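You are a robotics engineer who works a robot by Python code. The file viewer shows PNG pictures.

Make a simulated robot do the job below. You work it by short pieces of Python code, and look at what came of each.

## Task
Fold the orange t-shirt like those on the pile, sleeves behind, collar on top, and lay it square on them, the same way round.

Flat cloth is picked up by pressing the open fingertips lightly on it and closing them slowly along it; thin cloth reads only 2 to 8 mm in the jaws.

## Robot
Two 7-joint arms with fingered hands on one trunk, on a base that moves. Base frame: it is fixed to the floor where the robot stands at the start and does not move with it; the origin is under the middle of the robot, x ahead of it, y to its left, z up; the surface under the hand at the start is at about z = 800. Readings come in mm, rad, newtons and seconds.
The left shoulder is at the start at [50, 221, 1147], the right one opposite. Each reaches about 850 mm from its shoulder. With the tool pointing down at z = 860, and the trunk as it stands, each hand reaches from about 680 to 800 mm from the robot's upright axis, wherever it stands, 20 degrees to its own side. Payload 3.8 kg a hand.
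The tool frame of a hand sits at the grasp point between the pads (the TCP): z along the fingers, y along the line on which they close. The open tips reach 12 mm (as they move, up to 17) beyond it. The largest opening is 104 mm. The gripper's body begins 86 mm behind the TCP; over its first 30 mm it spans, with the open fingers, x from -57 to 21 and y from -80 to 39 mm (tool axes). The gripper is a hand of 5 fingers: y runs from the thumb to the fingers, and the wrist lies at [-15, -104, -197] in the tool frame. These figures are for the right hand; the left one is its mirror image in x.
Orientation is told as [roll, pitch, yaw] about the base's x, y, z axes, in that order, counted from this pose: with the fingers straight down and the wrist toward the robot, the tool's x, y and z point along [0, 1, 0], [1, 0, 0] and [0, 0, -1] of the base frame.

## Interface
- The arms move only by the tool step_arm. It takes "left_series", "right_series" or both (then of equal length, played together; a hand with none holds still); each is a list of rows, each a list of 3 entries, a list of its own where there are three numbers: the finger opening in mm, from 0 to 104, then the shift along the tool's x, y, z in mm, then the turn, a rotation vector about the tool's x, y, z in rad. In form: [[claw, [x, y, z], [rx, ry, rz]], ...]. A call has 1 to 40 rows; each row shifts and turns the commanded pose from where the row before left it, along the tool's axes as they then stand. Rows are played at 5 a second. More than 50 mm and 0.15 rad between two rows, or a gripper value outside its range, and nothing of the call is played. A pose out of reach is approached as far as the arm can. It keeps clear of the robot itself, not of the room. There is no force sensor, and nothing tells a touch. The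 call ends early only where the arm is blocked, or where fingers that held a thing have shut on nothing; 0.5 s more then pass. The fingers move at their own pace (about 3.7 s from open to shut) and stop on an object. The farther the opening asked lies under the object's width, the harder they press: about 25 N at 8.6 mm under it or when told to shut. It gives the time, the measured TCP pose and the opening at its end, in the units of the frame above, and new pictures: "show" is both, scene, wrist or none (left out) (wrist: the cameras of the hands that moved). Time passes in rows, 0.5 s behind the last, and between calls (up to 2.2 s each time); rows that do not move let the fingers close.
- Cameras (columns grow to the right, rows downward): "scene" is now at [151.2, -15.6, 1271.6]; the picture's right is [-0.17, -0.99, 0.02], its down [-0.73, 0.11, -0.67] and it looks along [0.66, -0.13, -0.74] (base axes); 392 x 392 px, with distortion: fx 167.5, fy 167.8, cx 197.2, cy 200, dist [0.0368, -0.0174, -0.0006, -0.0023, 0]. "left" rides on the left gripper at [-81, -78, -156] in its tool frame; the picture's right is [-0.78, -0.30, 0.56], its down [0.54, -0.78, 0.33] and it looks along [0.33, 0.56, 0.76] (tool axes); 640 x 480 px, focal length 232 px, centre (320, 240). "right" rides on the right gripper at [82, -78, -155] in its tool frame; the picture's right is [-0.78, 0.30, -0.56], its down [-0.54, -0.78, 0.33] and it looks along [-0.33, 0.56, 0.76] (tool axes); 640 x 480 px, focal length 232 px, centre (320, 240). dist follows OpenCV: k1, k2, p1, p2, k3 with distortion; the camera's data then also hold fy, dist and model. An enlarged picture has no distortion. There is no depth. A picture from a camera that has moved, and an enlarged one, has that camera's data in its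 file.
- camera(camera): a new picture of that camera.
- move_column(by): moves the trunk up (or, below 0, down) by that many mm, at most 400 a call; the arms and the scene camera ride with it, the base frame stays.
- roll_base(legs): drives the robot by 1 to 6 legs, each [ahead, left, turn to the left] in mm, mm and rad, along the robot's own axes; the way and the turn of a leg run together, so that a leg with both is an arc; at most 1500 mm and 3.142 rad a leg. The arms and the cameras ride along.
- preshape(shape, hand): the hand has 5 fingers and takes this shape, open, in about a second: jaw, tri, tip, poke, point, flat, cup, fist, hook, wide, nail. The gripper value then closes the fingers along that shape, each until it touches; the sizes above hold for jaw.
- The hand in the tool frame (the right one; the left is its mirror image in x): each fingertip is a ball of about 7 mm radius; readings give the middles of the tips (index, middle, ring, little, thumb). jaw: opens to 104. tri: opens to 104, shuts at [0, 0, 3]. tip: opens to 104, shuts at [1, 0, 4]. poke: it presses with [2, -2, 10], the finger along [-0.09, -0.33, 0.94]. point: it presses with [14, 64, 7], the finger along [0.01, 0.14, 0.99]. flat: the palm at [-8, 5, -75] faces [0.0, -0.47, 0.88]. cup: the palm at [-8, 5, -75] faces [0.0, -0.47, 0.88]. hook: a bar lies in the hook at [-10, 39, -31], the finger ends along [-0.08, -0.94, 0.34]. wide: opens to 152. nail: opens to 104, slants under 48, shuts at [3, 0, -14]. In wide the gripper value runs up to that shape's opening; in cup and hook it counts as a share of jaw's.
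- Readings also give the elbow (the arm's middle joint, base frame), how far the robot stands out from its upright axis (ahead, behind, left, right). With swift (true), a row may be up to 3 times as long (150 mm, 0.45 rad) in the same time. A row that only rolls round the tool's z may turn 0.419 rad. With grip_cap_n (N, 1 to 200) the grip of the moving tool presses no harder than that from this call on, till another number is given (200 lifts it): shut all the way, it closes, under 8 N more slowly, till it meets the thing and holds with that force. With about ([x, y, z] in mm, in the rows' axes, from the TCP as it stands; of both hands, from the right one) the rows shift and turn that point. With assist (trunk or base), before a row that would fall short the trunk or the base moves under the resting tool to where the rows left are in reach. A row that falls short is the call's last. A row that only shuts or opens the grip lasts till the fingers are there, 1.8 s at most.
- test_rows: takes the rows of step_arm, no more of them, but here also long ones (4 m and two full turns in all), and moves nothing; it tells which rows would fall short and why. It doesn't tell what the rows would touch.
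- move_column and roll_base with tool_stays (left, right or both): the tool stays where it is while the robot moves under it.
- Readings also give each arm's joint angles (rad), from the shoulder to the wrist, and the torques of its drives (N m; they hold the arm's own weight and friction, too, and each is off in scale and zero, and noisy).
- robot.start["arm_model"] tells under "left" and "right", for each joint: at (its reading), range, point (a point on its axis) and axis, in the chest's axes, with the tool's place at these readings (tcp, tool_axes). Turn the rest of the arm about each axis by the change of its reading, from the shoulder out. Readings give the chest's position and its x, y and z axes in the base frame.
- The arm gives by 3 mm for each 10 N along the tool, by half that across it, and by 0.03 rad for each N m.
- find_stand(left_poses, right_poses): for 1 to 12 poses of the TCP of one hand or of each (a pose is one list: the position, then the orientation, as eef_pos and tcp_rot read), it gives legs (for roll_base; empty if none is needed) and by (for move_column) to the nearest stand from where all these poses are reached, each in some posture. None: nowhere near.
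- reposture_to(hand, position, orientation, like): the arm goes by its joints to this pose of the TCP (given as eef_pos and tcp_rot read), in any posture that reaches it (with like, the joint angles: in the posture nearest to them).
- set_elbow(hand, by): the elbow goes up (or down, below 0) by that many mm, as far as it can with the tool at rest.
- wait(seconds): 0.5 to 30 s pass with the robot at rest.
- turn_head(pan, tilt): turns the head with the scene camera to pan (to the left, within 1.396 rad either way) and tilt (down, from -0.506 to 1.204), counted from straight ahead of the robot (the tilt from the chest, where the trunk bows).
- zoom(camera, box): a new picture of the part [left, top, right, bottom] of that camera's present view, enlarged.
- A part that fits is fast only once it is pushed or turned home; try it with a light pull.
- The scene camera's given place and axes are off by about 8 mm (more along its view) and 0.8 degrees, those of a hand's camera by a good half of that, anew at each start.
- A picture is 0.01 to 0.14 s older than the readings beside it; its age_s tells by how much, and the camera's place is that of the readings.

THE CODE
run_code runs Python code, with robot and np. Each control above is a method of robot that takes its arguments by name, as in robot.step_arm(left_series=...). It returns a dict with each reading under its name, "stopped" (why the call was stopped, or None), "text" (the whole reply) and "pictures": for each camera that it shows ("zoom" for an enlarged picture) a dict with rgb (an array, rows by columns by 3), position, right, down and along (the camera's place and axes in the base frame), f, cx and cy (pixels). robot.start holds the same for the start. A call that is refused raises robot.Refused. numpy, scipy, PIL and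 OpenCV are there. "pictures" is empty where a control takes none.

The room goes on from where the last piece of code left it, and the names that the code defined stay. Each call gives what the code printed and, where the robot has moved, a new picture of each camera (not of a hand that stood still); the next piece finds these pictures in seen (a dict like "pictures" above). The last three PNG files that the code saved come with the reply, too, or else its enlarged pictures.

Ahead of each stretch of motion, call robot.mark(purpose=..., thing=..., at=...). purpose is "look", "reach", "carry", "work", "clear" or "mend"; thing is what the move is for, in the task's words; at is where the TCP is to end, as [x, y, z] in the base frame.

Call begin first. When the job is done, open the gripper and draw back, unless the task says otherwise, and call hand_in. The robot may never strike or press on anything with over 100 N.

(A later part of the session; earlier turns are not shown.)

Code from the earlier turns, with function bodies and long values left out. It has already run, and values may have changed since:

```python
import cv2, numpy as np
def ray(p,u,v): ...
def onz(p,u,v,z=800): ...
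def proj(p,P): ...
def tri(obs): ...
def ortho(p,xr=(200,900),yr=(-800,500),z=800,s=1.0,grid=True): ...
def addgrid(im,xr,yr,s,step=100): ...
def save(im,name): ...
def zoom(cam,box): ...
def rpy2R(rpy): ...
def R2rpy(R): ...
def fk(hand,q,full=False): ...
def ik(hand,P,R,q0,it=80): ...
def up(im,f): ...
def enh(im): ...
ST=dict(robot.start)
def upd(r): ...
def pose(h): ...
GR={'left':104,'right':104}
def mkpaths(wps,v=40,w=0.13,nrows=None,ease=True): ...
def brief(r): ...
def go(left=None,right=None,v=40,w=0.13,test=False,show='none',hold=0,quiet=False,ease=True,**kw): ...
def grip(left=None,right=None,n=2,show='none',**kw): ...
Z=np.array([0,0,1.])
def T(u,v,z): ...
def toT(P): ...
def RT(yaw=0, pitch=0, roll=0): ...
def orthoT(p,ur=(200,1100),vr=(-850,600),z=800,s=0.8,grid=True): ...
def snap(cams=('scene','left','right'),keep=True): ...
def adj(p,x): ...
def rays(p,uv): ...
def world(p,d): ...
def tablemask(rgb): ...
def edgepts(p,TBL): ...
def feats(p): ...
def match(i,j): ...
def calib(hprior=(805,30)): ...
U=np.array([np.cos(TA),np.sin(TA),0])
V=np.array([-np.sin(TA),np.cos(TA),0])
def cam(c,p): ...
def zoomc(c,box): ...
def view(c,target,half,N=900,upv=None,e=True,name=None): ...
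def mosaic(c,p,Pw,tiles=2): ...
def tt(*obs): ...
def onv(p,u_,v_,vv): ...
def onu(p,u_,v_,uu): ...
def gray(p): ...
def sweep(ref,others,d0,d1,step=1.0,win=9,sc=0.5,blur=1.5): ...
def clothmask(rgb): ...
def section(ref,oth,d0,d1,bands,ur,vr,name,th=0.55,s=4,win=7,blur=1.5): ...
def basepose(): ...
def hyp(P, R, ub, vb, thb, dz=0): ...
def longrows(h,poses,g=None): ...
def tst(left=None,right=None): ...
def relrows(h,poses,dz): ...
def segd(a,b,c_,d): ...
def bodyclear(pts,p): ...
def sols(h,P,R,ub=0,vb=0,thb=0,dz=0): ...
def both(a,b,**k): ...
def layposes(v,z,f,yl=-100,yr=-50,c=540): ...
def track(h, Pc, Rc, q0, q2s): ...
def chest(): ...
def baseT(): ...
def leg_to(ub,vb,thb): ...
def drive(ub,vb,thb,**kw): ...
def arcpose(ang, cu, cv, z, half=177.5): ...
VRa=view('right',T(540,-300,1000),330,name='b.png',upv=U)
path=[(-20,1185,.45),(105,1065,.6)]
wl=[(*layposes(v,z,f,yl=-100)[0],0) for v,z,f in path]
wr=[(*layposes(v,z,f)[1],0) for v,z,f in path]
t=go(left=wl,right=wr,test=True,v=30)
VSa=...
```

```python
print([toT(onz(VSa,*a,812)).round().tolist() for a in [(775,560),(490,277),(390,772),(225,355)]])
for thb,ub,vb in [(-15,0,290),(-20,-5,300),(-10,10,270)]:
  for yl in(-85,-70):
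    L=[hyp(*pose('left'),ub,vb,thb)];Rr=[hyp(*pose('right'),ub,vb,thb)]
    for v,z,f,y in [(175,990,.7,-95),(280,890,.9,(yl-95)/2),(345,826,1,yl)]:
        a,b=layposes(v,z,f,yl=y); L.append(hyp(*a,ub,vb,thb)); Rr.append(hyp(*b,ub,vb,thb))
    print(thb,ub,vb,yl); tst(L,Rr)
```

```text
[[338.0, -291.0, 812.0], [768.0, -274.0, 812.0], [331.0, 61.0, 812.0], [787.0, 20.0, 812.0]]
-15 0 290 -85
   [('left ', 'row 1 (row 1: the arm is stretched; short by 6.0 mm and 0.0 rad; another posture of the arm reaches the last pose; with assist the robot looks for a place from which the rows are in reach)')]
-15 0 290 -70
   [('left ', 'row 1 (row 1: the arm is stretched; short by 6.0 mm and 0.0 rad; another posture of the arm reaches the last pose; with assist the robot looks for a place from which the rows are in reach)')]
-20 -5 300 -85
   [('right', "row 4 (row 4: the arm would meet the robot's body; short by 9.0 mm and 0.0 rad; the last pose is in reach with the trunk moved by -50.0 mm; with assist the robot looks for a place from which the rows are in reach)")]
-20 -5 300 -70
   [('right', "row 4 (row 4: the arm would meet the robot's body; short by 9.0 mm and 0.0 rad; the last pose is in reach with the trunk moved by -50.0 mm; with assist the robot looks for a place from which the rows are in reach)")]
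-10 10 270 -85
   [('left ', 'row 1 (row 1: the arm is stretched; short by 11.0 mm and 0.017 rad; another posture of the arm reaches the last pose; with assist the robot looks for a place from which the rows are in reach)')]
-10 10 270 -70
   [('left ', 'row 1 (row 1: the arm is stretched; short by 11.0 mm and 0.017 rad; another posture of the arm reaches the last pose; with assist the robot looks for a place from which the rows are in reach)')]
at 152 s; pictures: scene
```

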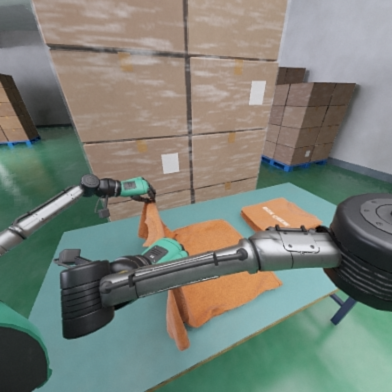

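```python
thb,ub,vb=-17,6,288
L=[hyp(*pose('left'),ub,vb,thb)];Rr=[hyp(*pose('right'),ub,vb,thb)]
path=[(180,992,.7,-95),(280,890,.9,-88),(342,830,1,-80)]
for v,z,f,y in path:
    a,b=layposes(v,z,f,yl=y); L.append(hyp(*a,ub,vb,thb)); Rr.append(hyp(*b,ub,vb,thb))
t=tst(L,Rr)
print(t.get('left fingertips at the last pose, as now bent (base frame)'),t.get('right fingertips at the last pose, as now bent (base frame)'))
if 'every row is in reach' in t:
    r=drive(ub,vb,thb,tool_stays='both')
    wl=[(*layposes(v,z,f,yl=y)[0],0) for v,z,f,y in path[:2]]; wr=[(*layposes(v,z,f)[1],0) for v,z,f,y in path[:2]]
    t=go(left=wl,right=wr,test=True,v=28)
    if 'every row is in reach' in t:
        r=go(left=wl,right=wr,v=28)
        r=upd(robot.turn_head(pan=0.1,tilt=0.85))
```

```text
[('every', '')]
[[623.0, -239.0, 823.0], [638.0, -239.0, 830.0], [653.0, -243.0, 842.0], [660.0, -243.0, 861.0], [632.0, -229.0, 822.0]] [[364.0, -15.0, 827.0], [348.0, -8.0, 827.0], [331.0, -7.0, 830.0], [315.0, -5.0, 843.0], [360.0, -3.0, 827.0]]
t=159.2 stopped=None
 left T[717.3, 105.5, 1064.6] rot [0.522, -0.403, -2.005] grip 0.0 q [1.27, 0.12, -0.68, 0.53, 1.64, -0.91, -1.64]
 right T[362.3, 105.2, 1064.9] rot [0.0, -0.316, -1.129] grip 0.0 q [1.79, 0.4, -1.85, 2.24, 0.9, -2.01, 2.32]
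base [4.4, 285.0, -16.7] [770.0, 390.0, 330.0, 380.0]
10 rows; [('every row is in reach', '')]
t=162.0 stopped=None
 left T[717.4, 280.1, 890.3] rot [0.524, -0.297, -1.8] grip 0.0 q [0.83, 0.44, -0.61, 0.84, 1.65, -0.74, -1.72]
 right T[361.9, 280.0, 890.9] rot [0.0, -0.215, -1.136] grip 0.0 q [1.21, -0.16, -1.88, 1.6, 0.59, -2.01, 2.37]
at 163 s; pictures: scene, right, left
```

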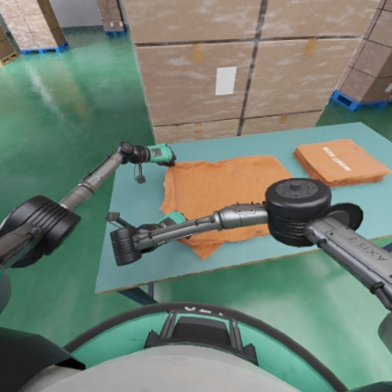

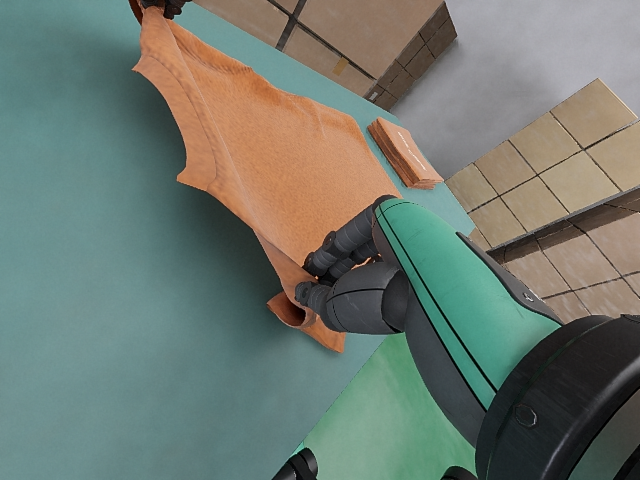

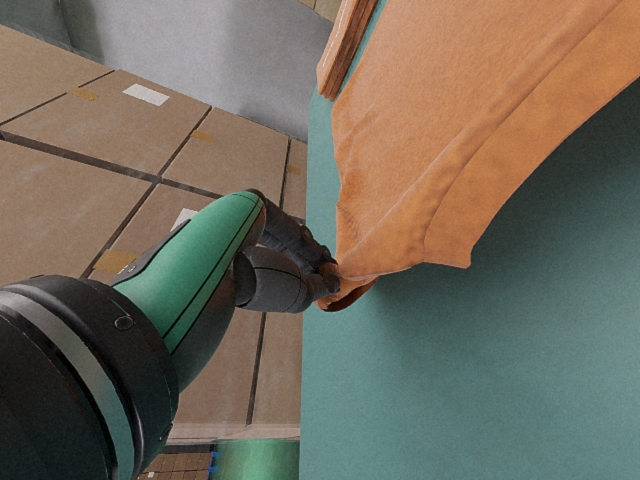

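```python
a,b=layposes(343,830,1,yl=-80)
print(toT(a[0]+a[1]@np.array([-81,-78,-156])),toT(b[0]+b[1]@np.array([82,-78,-155])))
r=go(left=[(*a,0)],right=[(*b,0)],v=25)
robot.mark(purpose='clear',thing='orange t-shirt',at=T(690,380,1000).tolist())
r=grip(left=34,right=34,n=1)
wl=[(T(716,372,870),a[1],50),(T(660,380,1020),RT(-30,10,10),60)]
wr=[(T(362,358,880),b[1],50),(T(400,170,1000),RT(-10,5,0),60)]
t=go(left=wl,right=wr,test=True)
if 'every row is in reach' in t: r=go(left=wl,right=wr)
```

```text
[554.768  415.5843 901.1887] [358.139  475.1707 969.1006]
t=164.9 stopped=None
 left T[718.0, 343.4, 829.6] rot [0.527, -0.258, -1.653] grip 0.0 q [0.72, 0.48, -0.56, 0.81, 1.67, -0.62, -1.78]
 right T[361.4, 342.7, 830.3] rot [0.002, -0.169, -1.131] grip 0.0 q [0.92, -0.33, -1.82, 1.23, 0.32, -1.91, 2.23]
t=166.1 stopped=None
 left T[718.2, 343.5, 829.8] rot [0.527, -0.258, -1.653] grip 33.8 q [0.72, 0.48, -0.56, 0.81, 1.67, -0.62, -1.78]
 right T[361.4, 342.8, 830.4] rot [0.002, -0.169, -1.131] grip 34.6 q [0.92, -0.33, -1.82, 1.23, 0.32, -1.91, 2.23]
10 rows; [('right hand would fall short', "row 1 (row 1: the arm would meet the robot's body; short by 20.0 mm and 0.0 rad; another posture of the arm reaches the last pose; with assist the robot looks for a place from which the rows are in reach)")]
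at 166 s; pictures: scene, right, left
```

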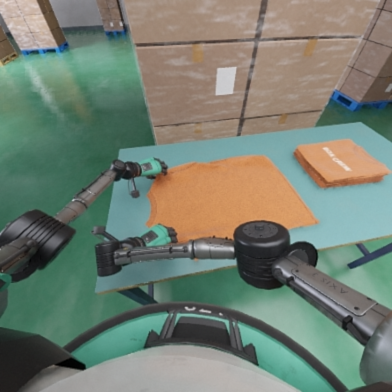

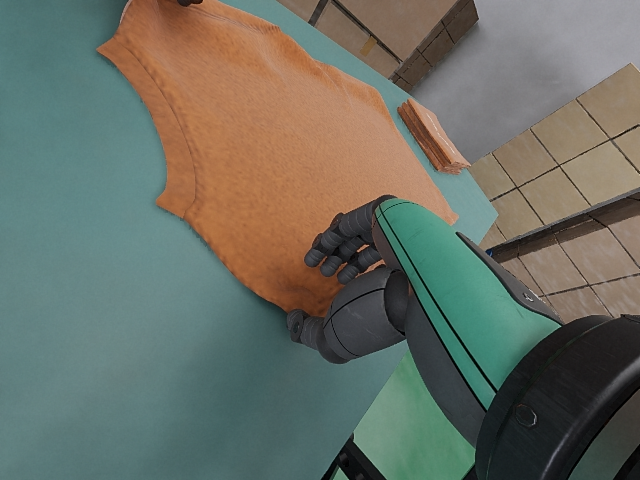

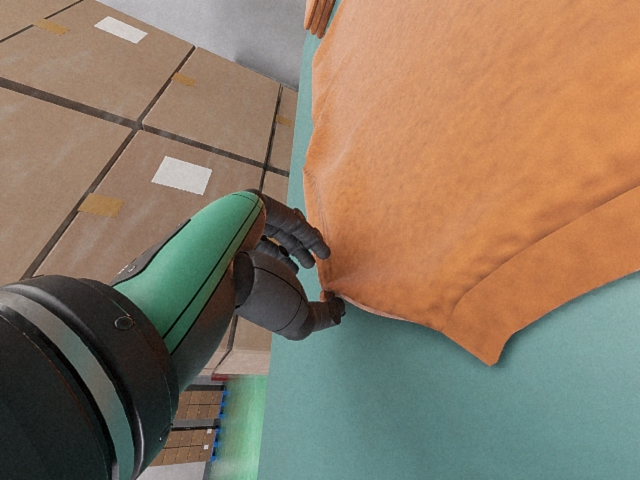

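```python
wl=[(T(716,375,862),a[1],50),(T(680,430,950),RT(-50,10,15),50),(T(610,480,1030),RT(-20,5,0),50)]
wr=[(T(368,340,880),b[1],50),(T(400,200,980),RT(-28,5,0),50),(T(440,-20,1060),RT(-10,5,0),50)]
t=go(left=wl,right=wr,test=True)
if 'every row is in reach' in t: r=go(left=wl,right=wr)
def top(c,ur=(230,950),vr=(-420,520),z=812,s=1.2,name='a.png',tiles=3,e=True,step=100):
    p=cam(c,robot.camera(camera=c)['pictures'][c])
    us=np.arange(ur[1],ur[0],-1/s); vs=np.arange(vr[1],vr[0],-1/s); A,B=np.meshgrid(us,vs,indexing='ij')
    im=mosaic(c,p,A[...,None]*U+B[...,None]*V+Z*z,tiles)
    save(addgrid(enh(im) if e else im,ur,vr,s,step),name); return im
TOP=top('scene')
```

```text
13 rows; [('every row is in reach', '')]
t=169.2 stopped=None
 left T[610.3, 481.2, 1030.0] rot [-0.002, -0.086, -0.607] grip 49.3 q [0.53, 1.24, -0.46, 1.87, 1.02, -1.03, 0.44]
 right T[441.1, -19.7, 1060.4] rot [0.0, -0.084, -0.431] grip 49.7 q [1.41, 1.04, -1.39, 2.07, 0.89, -1.18, 1.0]
at 169 s; pictures: scene, right, left, a.png
```

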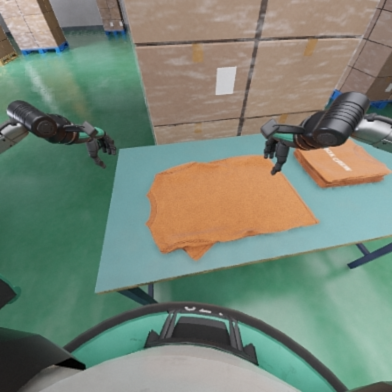

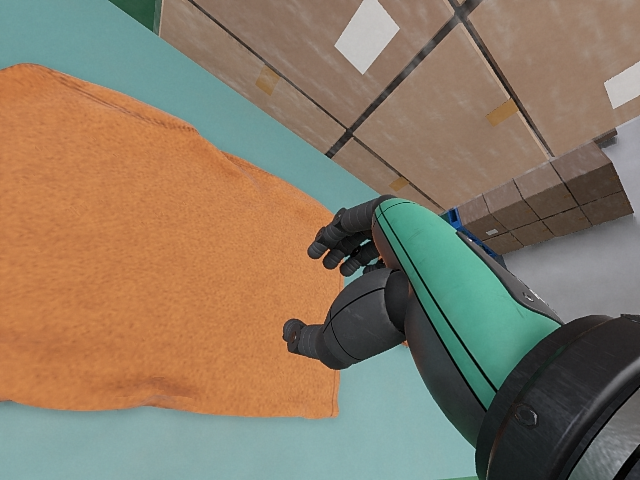

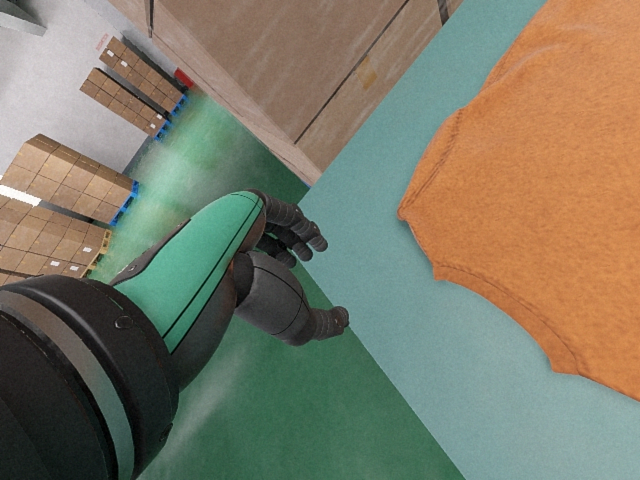

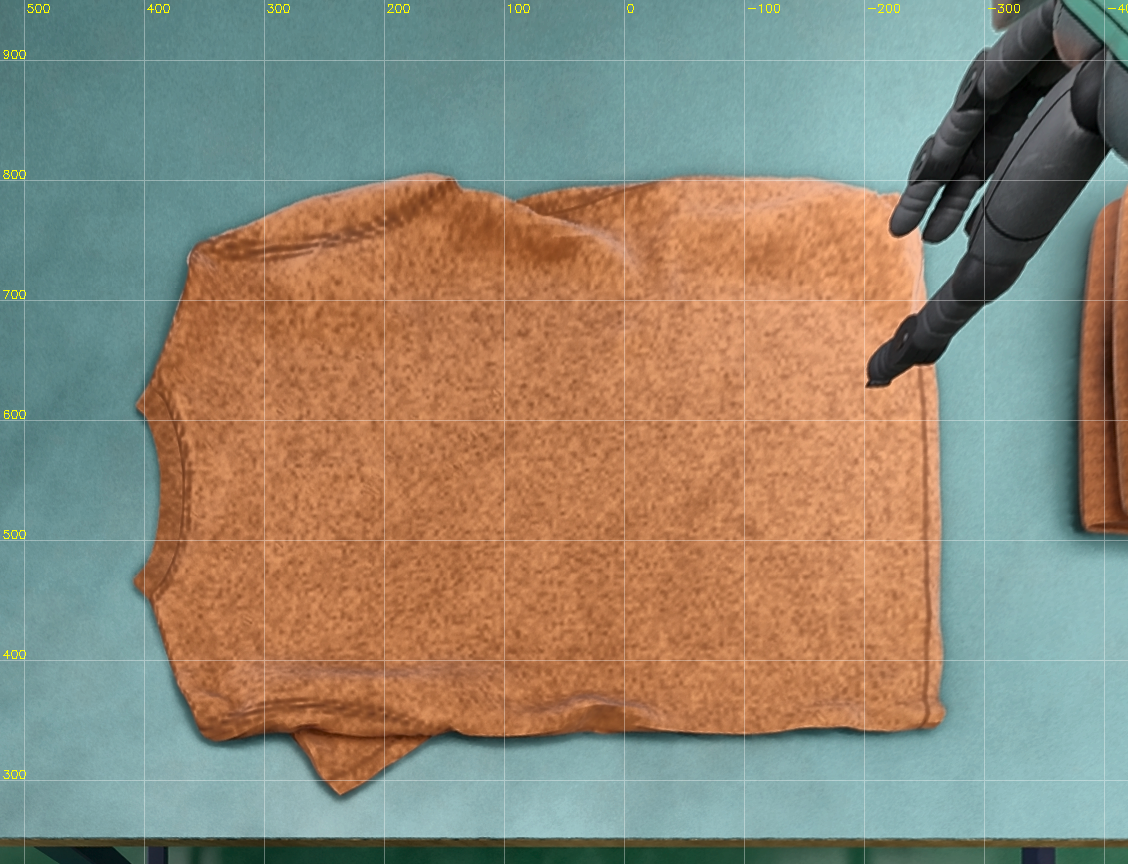

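```python
a_=view('scene',T(350,200,812),190,name='a.png')
b_=view('right',T(770,180,812),200,name='b.png')
c_=view('scene',T(760,-120,812),200,name='c.png')
```

```text
at 169 s; pictures: a.png, b.png, c.png
```

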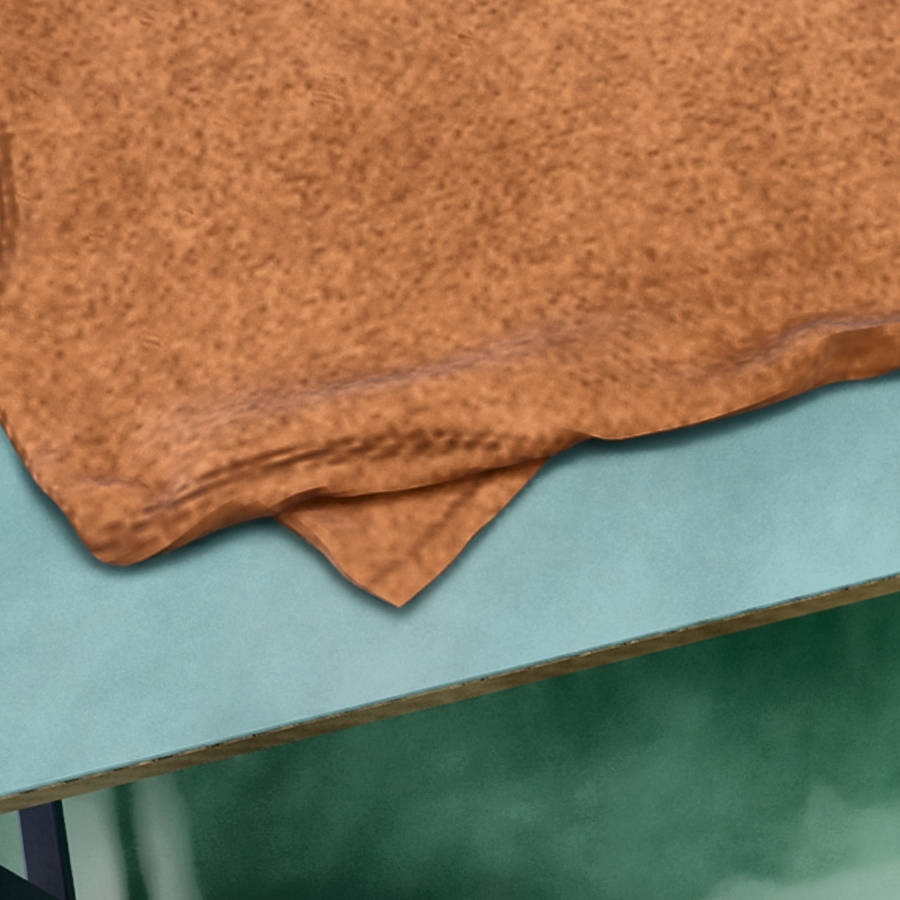

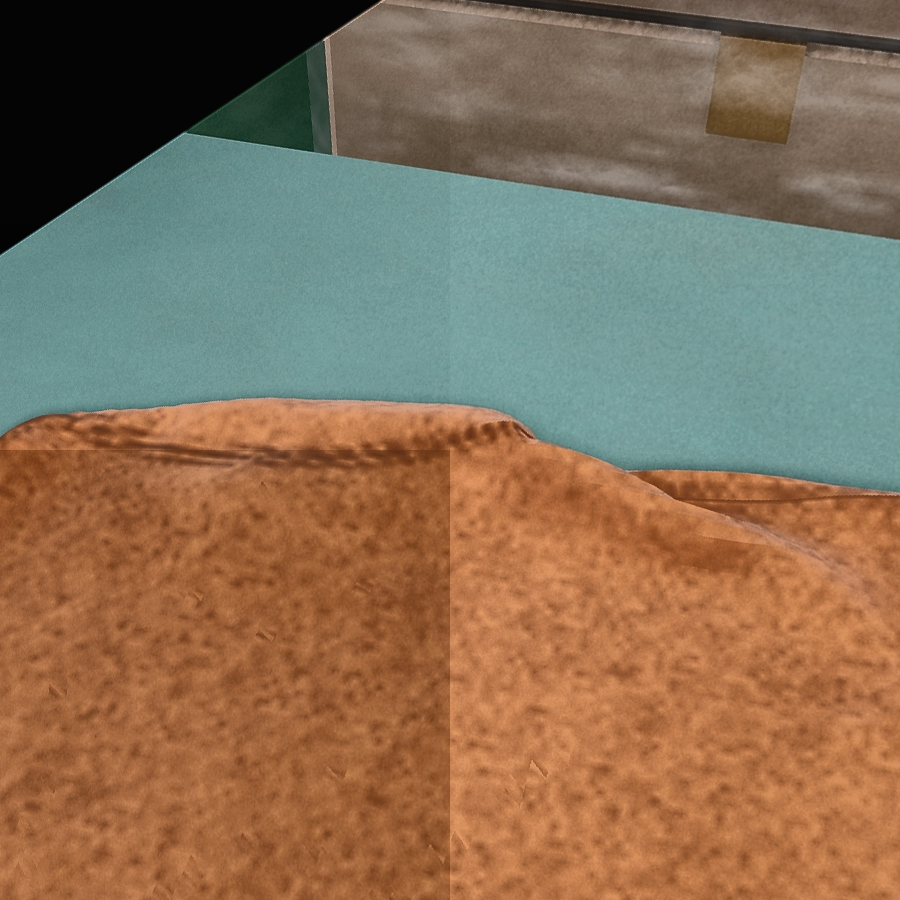

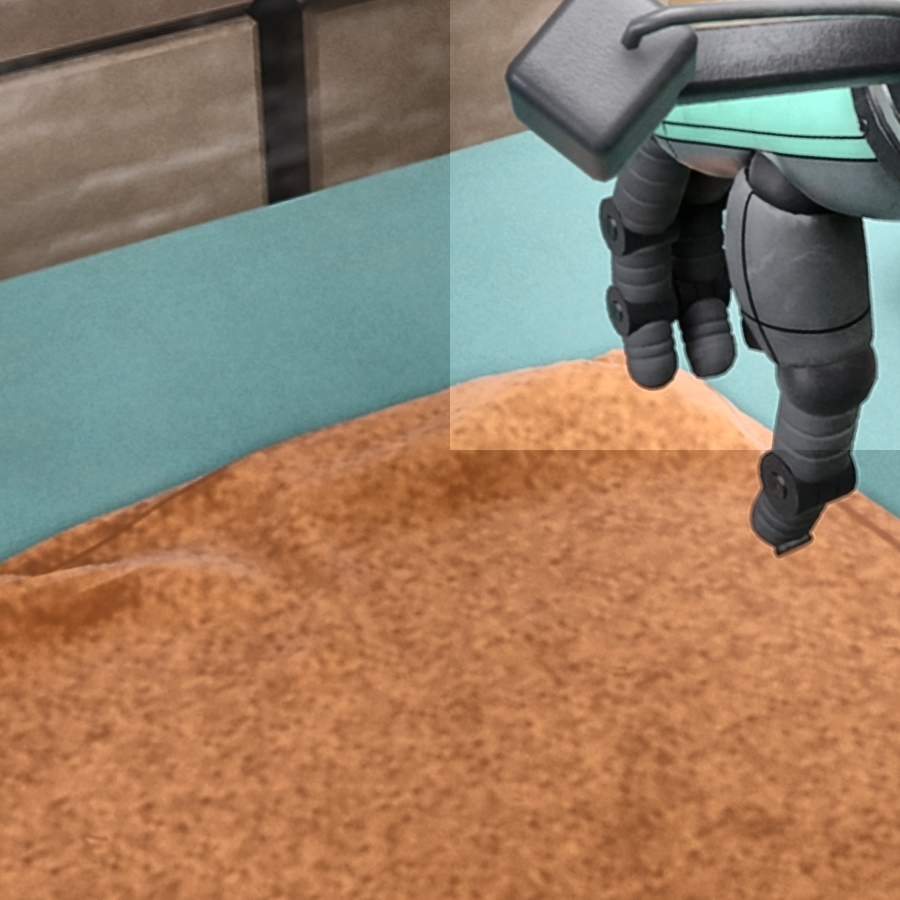

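```python
def tpose(u,v,z,R): return T(u,v,z).tolist()+R2rpy(R).tolist()
f=robot.find_stand(left_poses=[tpose(745,338,820,RT(0)),tpose(600,340,830,RT(0))],right_poses=[tpose(780,-235,820,RT(0)),tpose(610,-240,830,RT(0))]); print({k:v for k,v in f.items() if k not in('pictures',)})
robot.mark(purpose='reach',thing='orange t-shirt (far shoulder and hem corner)',at=T(742,338,880).tolist())
r=drive(40,40,0)
r=upd(robot.move_column(by=-125)); brief(r); print(ST['chest position'],ST['chest axes'])
r=upd(robot.turn_head(pan=0.0,tilt=0.8))
TOP=top('scene')
t=tst([(T(745,338,820),RT(0))],[(T(785,-235,820),RT(0))])
```

```text
{'stopped': None, 'text': 'legs: [[150.0, -75.0, 0.0], [0.0, 0.0, 0.262]]\nby: -200.0', 'legs': [[150.0, -75.0, 0.0], [0.0, 0.0, 0.262]], 'by': -200.0}
t=171.5 stopped=None
 left T[565.0, 400.4, 1030.0] rot [0.0, -0.086, -0.316] grip 49.3 q [0.53, 1.24, -0.46, 1.86, 1.02, -1.03, 0.44]
 right T[546.8, -127.3, 1059.9] rot [0.0, -0.084, -0.14] grip 49.7 q [1.41, 1.04, -1.39, 2.07, 0.89, -1.18, 1.0]
base [41.4, 40.5, 0.0] [590.0, 370.0, 560.0, 530.0]
t=173.5 stopped=None
 left T[564.2, 401.7, 906.6] rot [-0.002, -0.092, -0.318] grip 49.3 q [0.35, 1.33, -0.18, 2.0, 1.04, -1.01, 0.49]
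 right T[545.6, -125.6, 937.5] rot [0.0, -0.087, -0.138] grip 49.7 q [0.98, 0.96, -0.78, 2.21, 0.76, -1.44, 0.85]
[63.8, 26.5, 1136.9] [[0.9536, -0.2561, -0.1585], [0.2593, 0.9658, 0.0], [0.153, -0.0411, 0.9874]]
   [('every', '')]
at 175 s; pictures: scene, right, left, a.png
```

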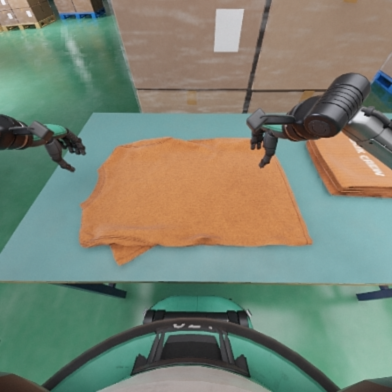

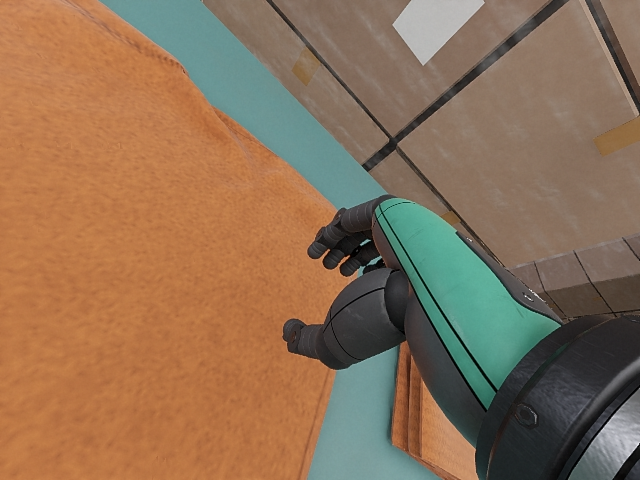

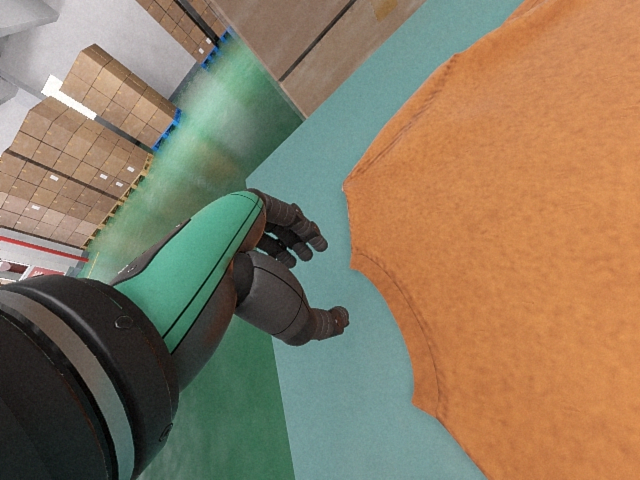

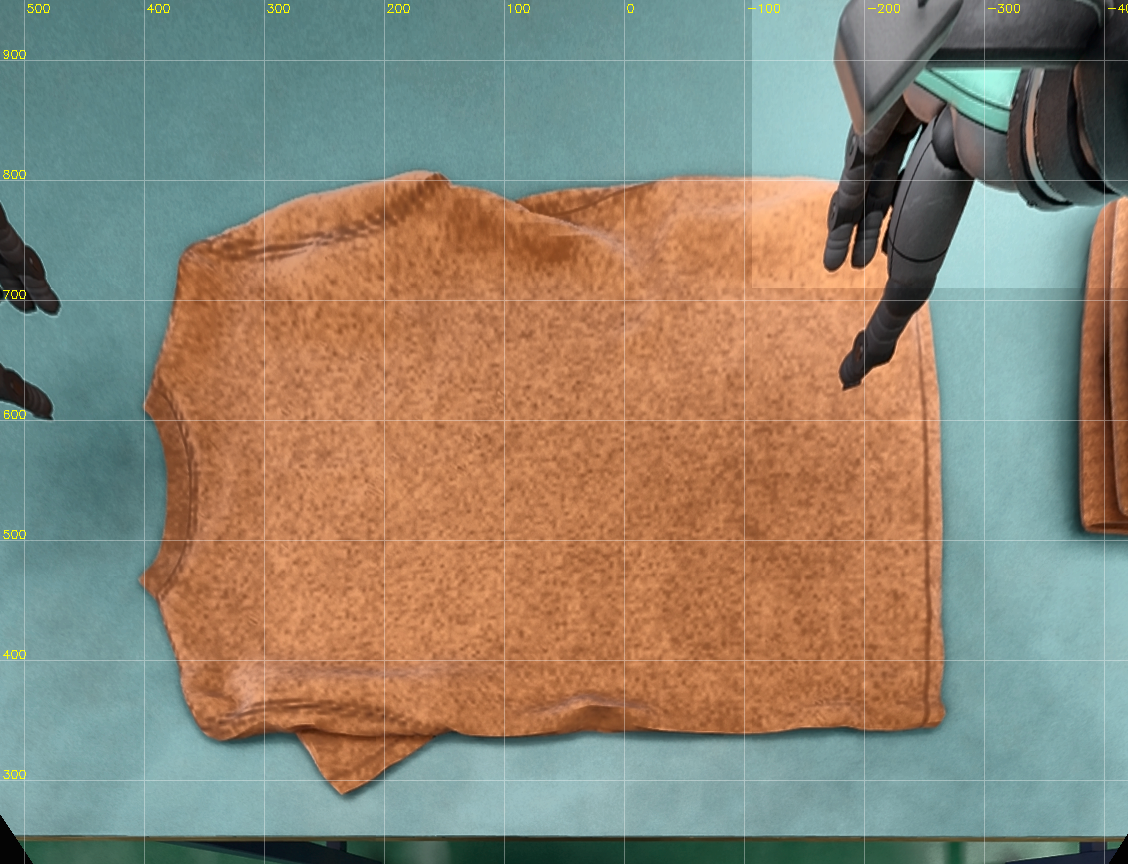

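```python
C4=snap()
LA=view('left',T(620,360,812),150,upv=U); SA=view('scene',T(620,360,812),150,upv=U)
r=go(left=[(T(735,338,890),RT(0),56)],right=[(T(765,-232,890),RT(0),56)])
C5=snap()
top('left',(560,860),(120,450),s=3,name='a.png',step=50)
top('right',(620,900),(-330,-20),s=3,name='b.png',step=50)
b_=view('scene',T(770,-200,815),110,name='c.png')
```

```text
t=176.8 stopped=None
 left T[734.9, 337.8, 889.5] rot [-0.002, 0.002, -0.264] grip 54.7 q [1.13, 0.6, -0.61, 1.2, 0.72, -1.24, 0.26]
 right T[764.5, -232.5, 889.1] rot [0.0, 0.0, -0.265] grip 54.7 q [1.29, 0.53, -0.81, 1.01, 0.79, -1.15, 0.29]
at 177 s; pictures: scene, right, left, a.png, b.png, c.png
```

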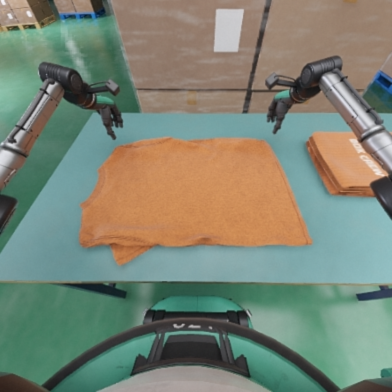

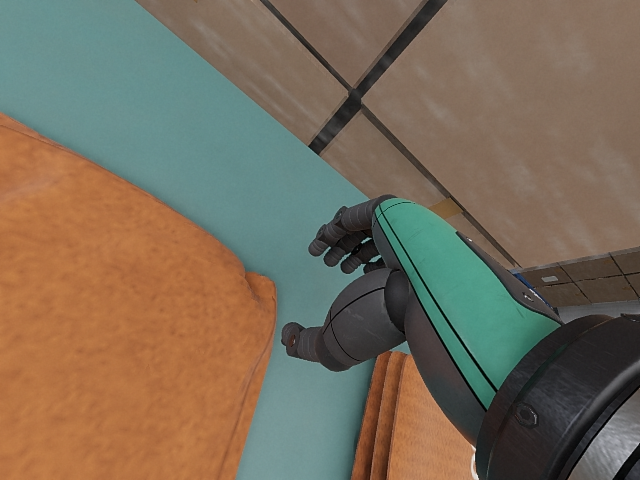

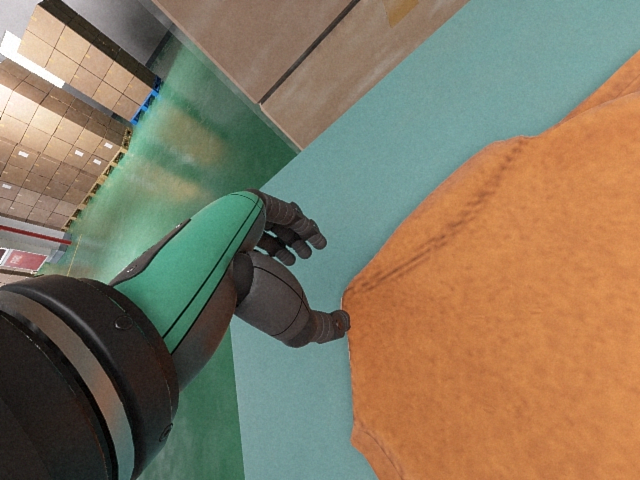

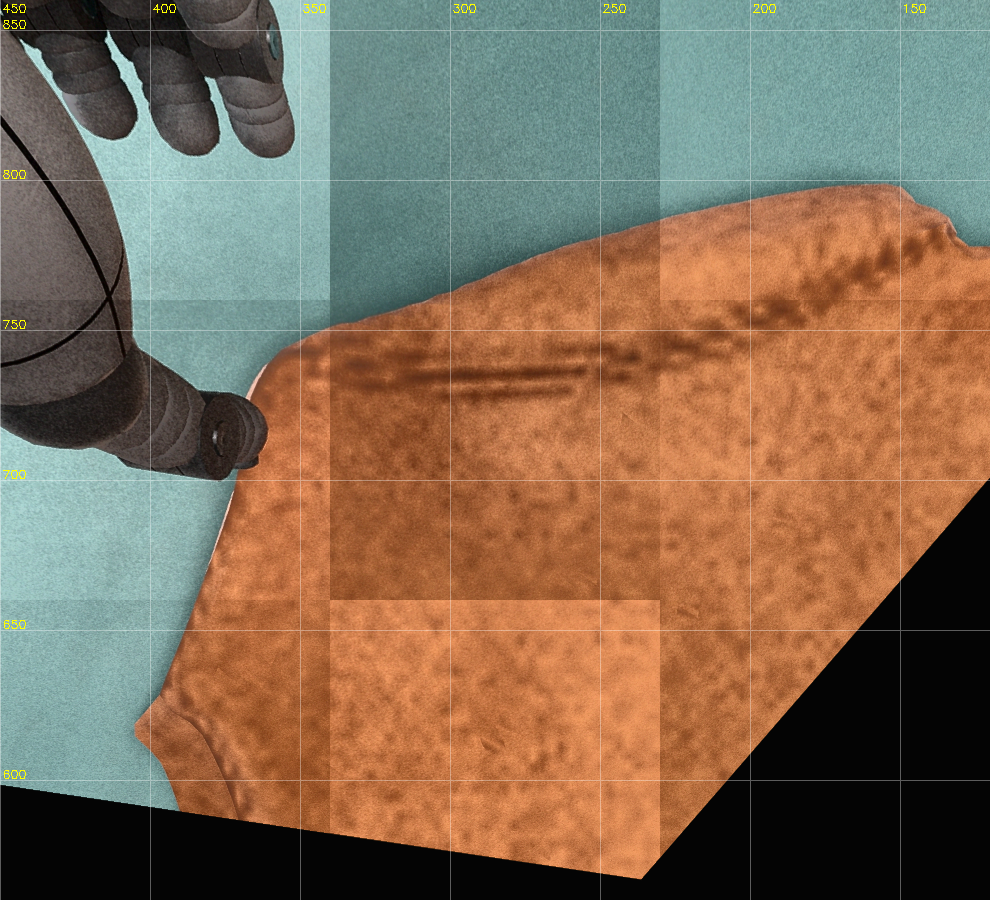

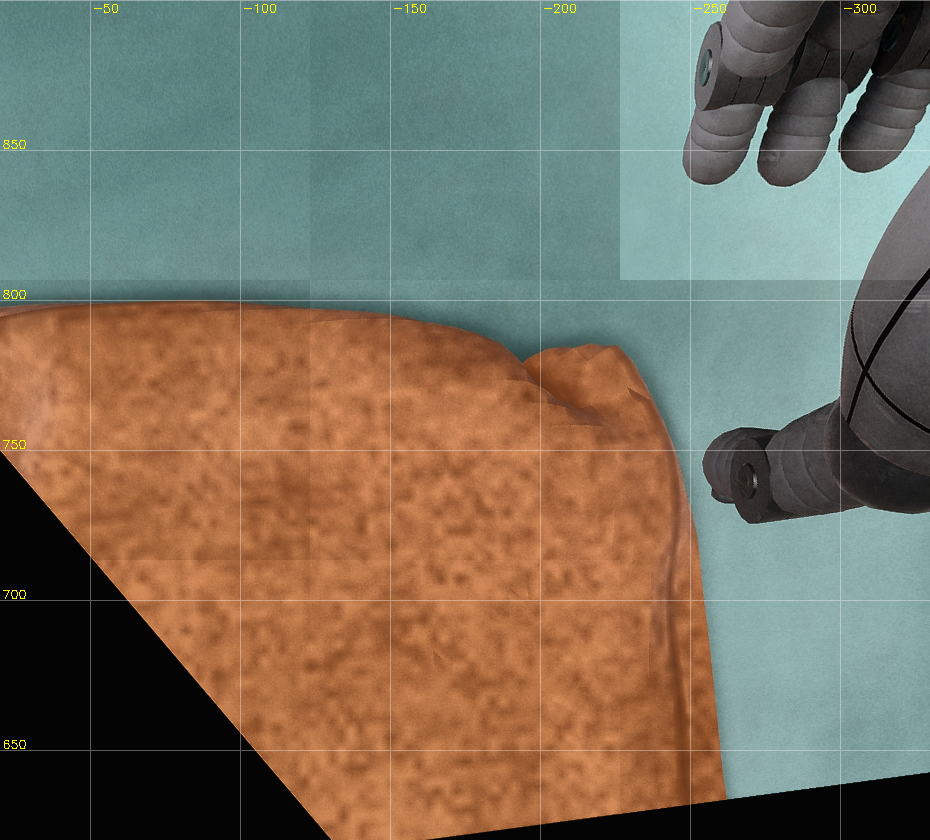

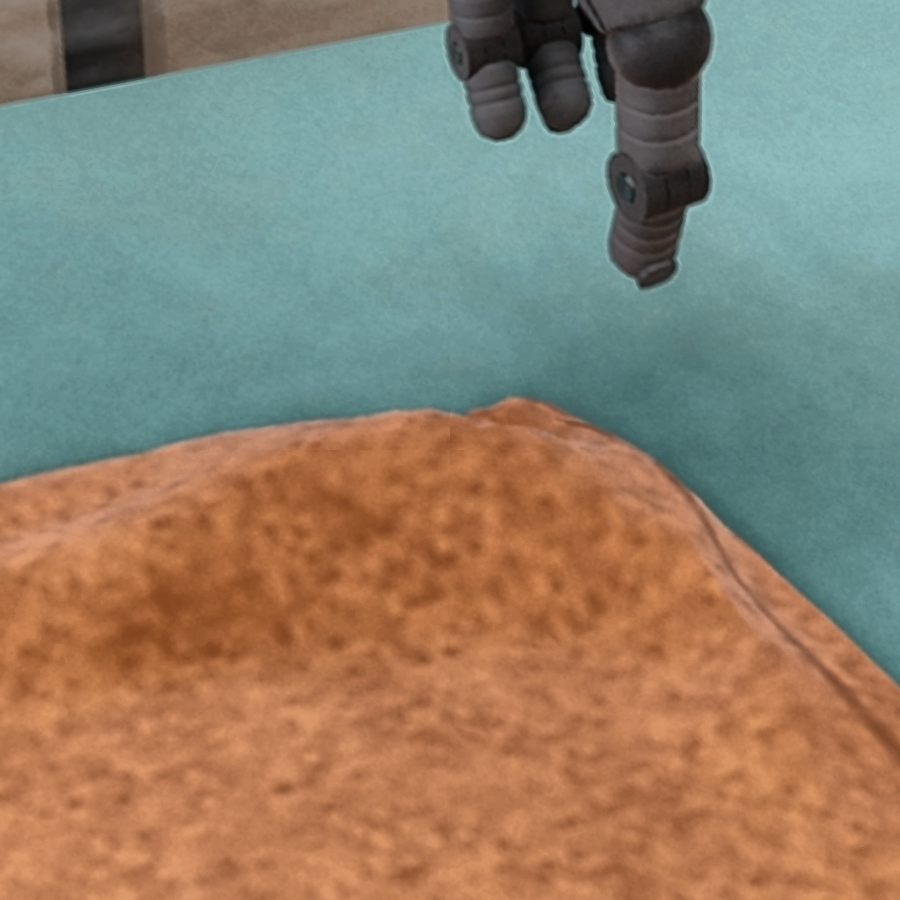

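```python
def hmap(pics,ur,vr,z0=790,z1=860,s=1.0,win=6,blur=1.2,name=None):
    us=np.arange(ur[1],ur[0],-1/s); vs=np.arange(vr[1],vr[0],-1/s); A,B=np.meshgrid(us,vs,indexing='ij')
    bp=lambda g: cv2.GaussianBlur(g,(0,0),blur)-cv2.GaussianBlur(g,(0,0),blur*3); G=lambda x: cv2.GaussianBlur(x,(0,0),win)
    gs=[gray(p) for p in pics]; best=np.full(A.shape,-9.,np.float32); H=np.zeros(A.shape)
    for z in np.arange(z0,z1,1.0):
        Pw=A[...,None]*U+B[...,None]*V+Z*z; I=[]
        for p,g in zip(pics,gs):
            uv=np.nan_to_num(proj(p,Pw),nan=-10).astype(np.float32); I.append(bp(cv2.remap(g,uv[...,0],uv[...,1],cv2.INTER_LINEAR)))
        sc=sum(G(I[0]*b)/np.sqrt(G(I[0]**2)*G(b*b)+1e-10) for b in I[1:])/(len(I)-1); m=sc>best; best[m]=sc[m]; H[m]=z
    if name:
        im=cv2.applyColorMap(np.clip((H-z0)/(z1-z0)*255,0,255).astype(np.uint8),cv2.COLORMAP_TURBO)[...,::-1].copy(); im[best<0.45]=0
        k=3/s; im=cv2.resize(im,None,fx=k,fy=k,interpolation=cv2.INTER_NEAREST); im=addgrid(im,ur,vr,3,50)
        for i in range(12,A.shape[0],int(25*s)):
            for j in range(12,A.shape[1],int(25*s)):
                if best[i,j]>0.45: cv2.putText(im,'%d'%H[i,j],(int(j*k)-14,int(i*k)+4),0,0.45,(255,255,255),1)
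        save(im,name)
    return H,best
_=hmap([cam('left',C5['left']),cam('left',C4['left'])],(560,820),(120,420),name='a.png')
_=hmap([cam('right',C5['right']),cam('right',C4['right'])],(600,830),(-280,30),name='b.png')
```

```text
at 177 s; pictures: a.png, b.png
```

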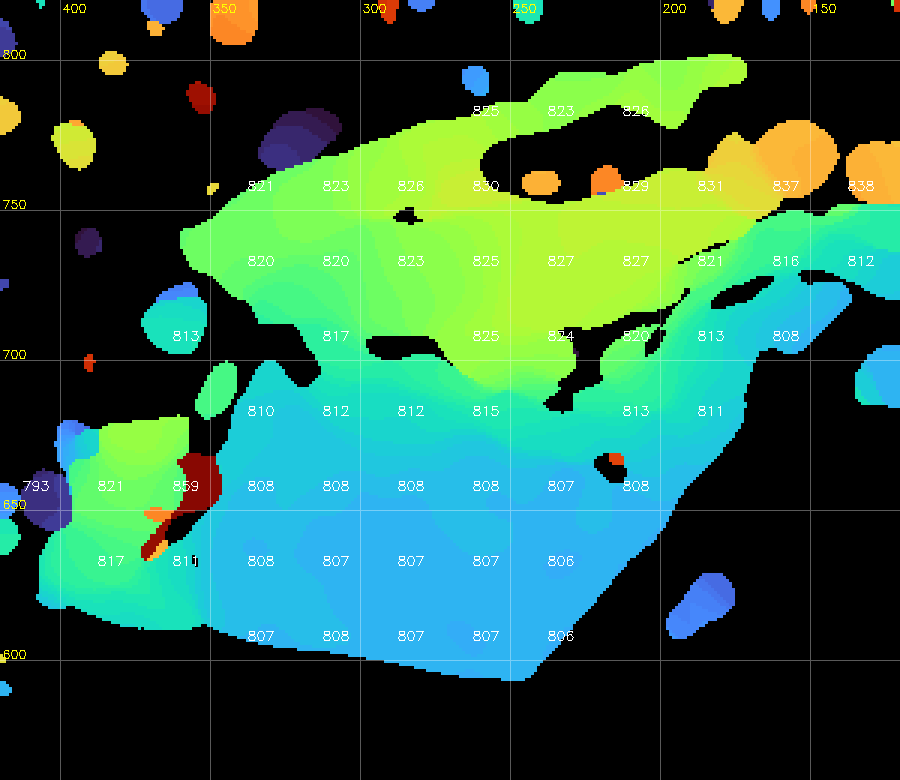

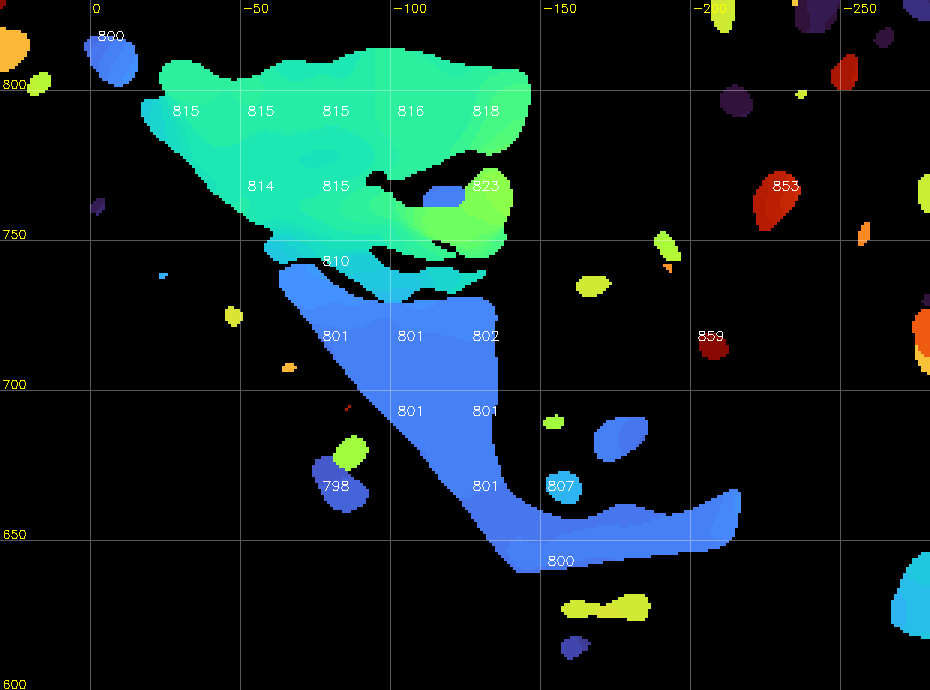

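```python
def state():
    for h in('left','right'): print(h,toT(ST[h+'_eef_pos']).round(1),ST[h+'_tcp_rot'],'tips',ST[h+'_fingertips'],'tq',ST[h+'_joint torques'])
r=go(left=[(T(747,330,850),RT(0),32),(T(747,330,818),RT(0),32)],right=[(T(774,-215,850),RT(0),32),(T(774,-215,815),RT(0),32)],v=[20,12],quiet=True); state()
r=go(left=[(T(747,330,813),RT(0),32)],right=[(T(774,-215,809),RT(0),32)],v=4,quiet=True); state()
a_=view('left',T(747,330,810),70,name='a.png'); b_=view('right',T(774,-215,810),70,name='b.png')
```

```text
left [747.4 330.7 818.2] [-0.001, 0.002, -0.255] tips [[-5.9, 23.3, 3.8], [10.3, 23.3, 3.9], [28.5, 23.2, 0.2], [43.3, 26.9, -11.8], [0.3, -23.8, 2.7]] tq [16.58, 3.0, 5.25, 5.51, -0.2, 0.69, 0.02]
right [ 774.1 -214.7  815.3] [0.002, 0.0, -0.255] tips [[5.5, 23.2, 4.5], [-11.3, 22.6, 3.0], [-27.1, 24.9, -0.1], [-43.9, 26.6, -11.7], [-0.4, -24.1, 3.1]] tq [19.54, 1.97, 4.06, 5.15, -0.19, 0.82, 0.02]
left [746.2 329.7 814.9] [0.003, 0.002, -0.26] tips [[-5.9, 23.3, 3.8], [10.3, 23.3, 3.9], [28.5, 23.2, 0.2], [43.3, 26.9, -11.8], [-0.4, -22.3, 3.3]] tq [15.71, 2.04, 4.32, 4.02, -0.04, 0.54, 0.04]
right [ 774.5 -215.2  812.5] [0.002, 0.002, -0.264] tips [[5.5, 23.2, 4.5], [-11.3, 22.6, 3.0], [-27.1, 24.9, -0.1], [-43.9, 26.6, -11.7], [-0.4, -23.4, 2.7]] tq [16.7, 1.37, 2.93, 2.94, -0.05, 0.24, -0.1]
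at 180 s; pictures: scene, right, left, a.png, b.png
```

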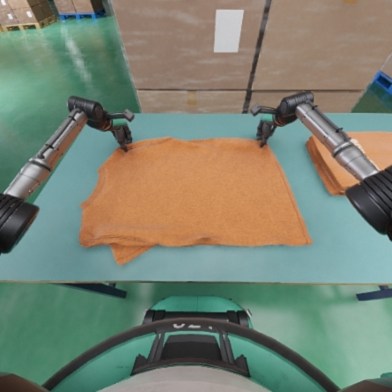

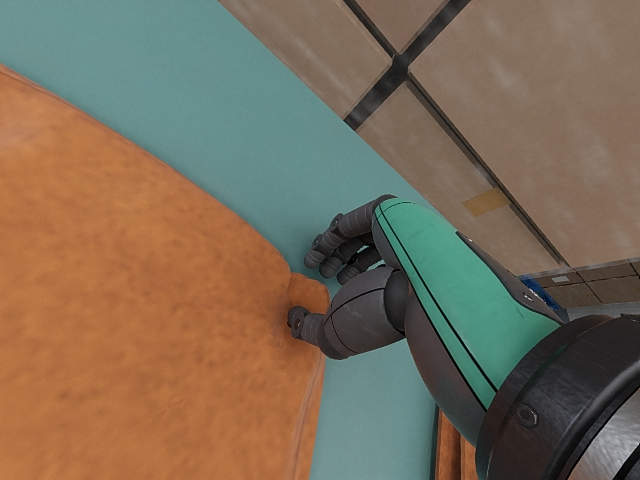

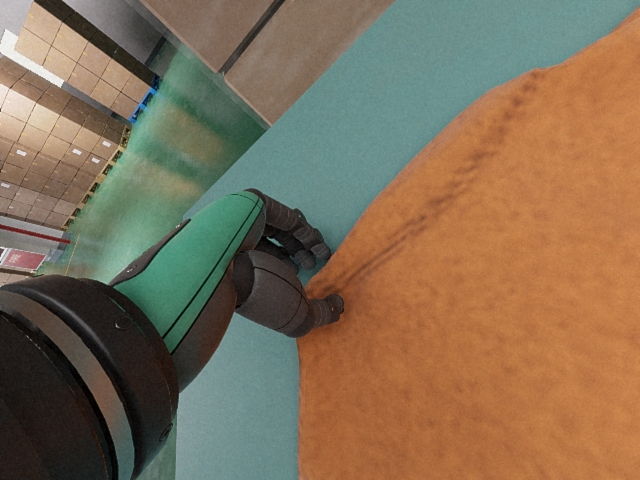

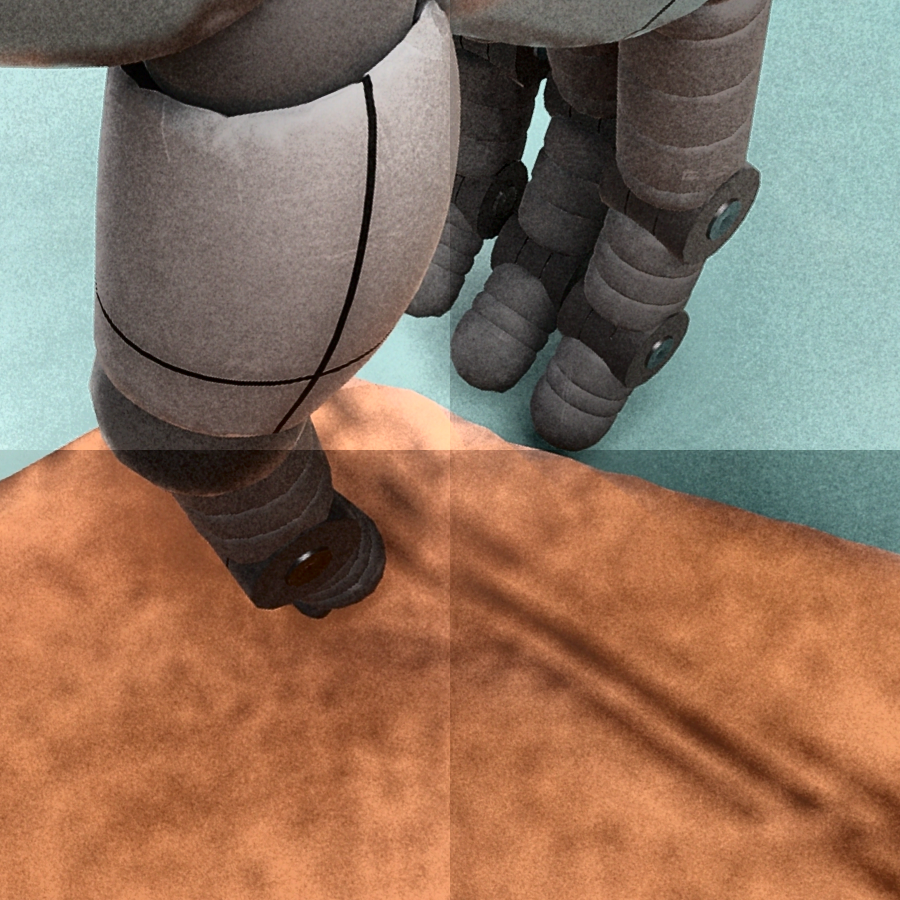

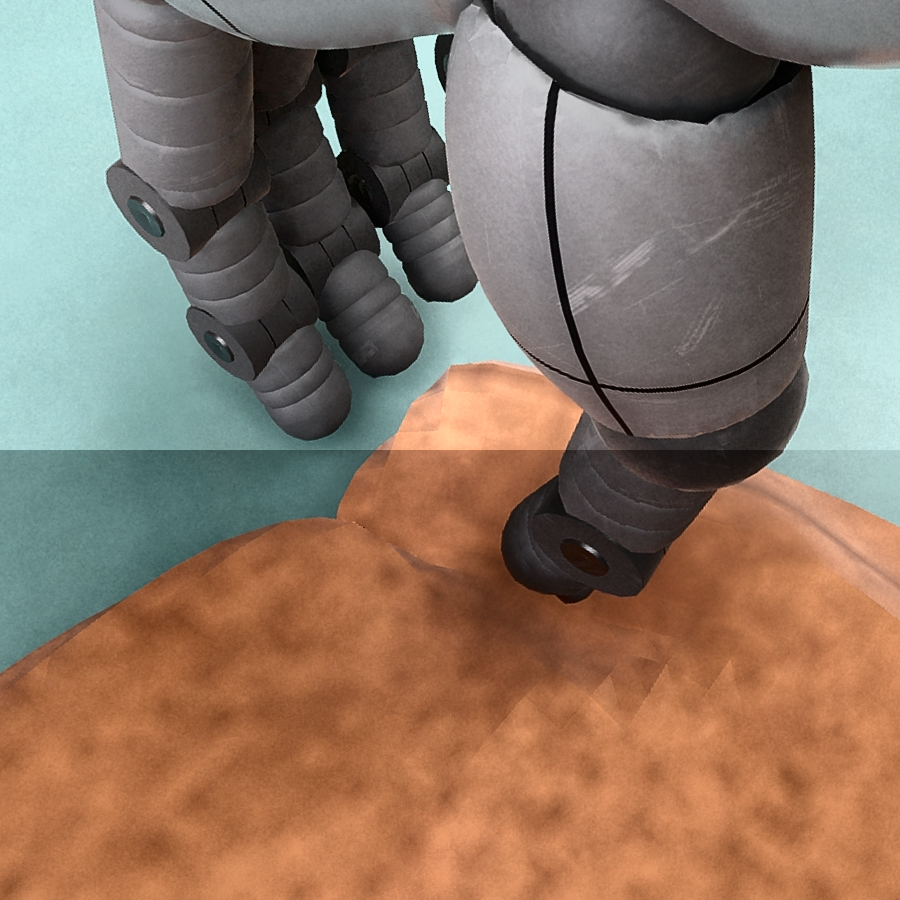

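```python
def pinch(left=None,right=None,n=6,extra=3):
    a={}
    for h,dy in(('left',left),('right',right)):
        if dy is not None: a[h+'_series']=[[0,[0,dy/n,0],[0,0,0]] for _ in range(n)]+[[0,[0,0,0],[0,0,0]]]; GR[h]=0
    r=upd(robot.step_arm(**a,show='none')); print(r['stopped'],ST['time_s']); state(); return r
r=pinch(left=-10,right=-10)
a_=view('left',T(740,330,810),70,name='a.png'); b_=view('right',T(765,-215,810),70,name='b.png')
```

```text
None 181.5
left [735.9 329.8 815. ] [0.002, 0.0, -0.258] tips [[-6.6, 4.3, 5.7], [11.1, 3.3, 5.7], [27.8, -1.3, 0.0], [42.0, 1.7, -12.2], [0.5, -10.2, 4.3]] tq [14.03, 3.24, 4.62, 4.53, -0.24, 0.4, -0.05]
right [ 763.8 -214.8  812.6] [0.002, 0.0, -0.264] tips [[7.4, 5.4, 4.9], [-12.6, 3.6, 4.8], [-27.1, -1.3, -0.3], [-43.5, 2.6, -11.5], [-0.5, -7.0, 3.2]] tq [16.08, 2.45, 3.55, 3.43, -0.23, 0.39, -0.04]
at 182 s; pictures: scene, right, left, a.png, b.png
```

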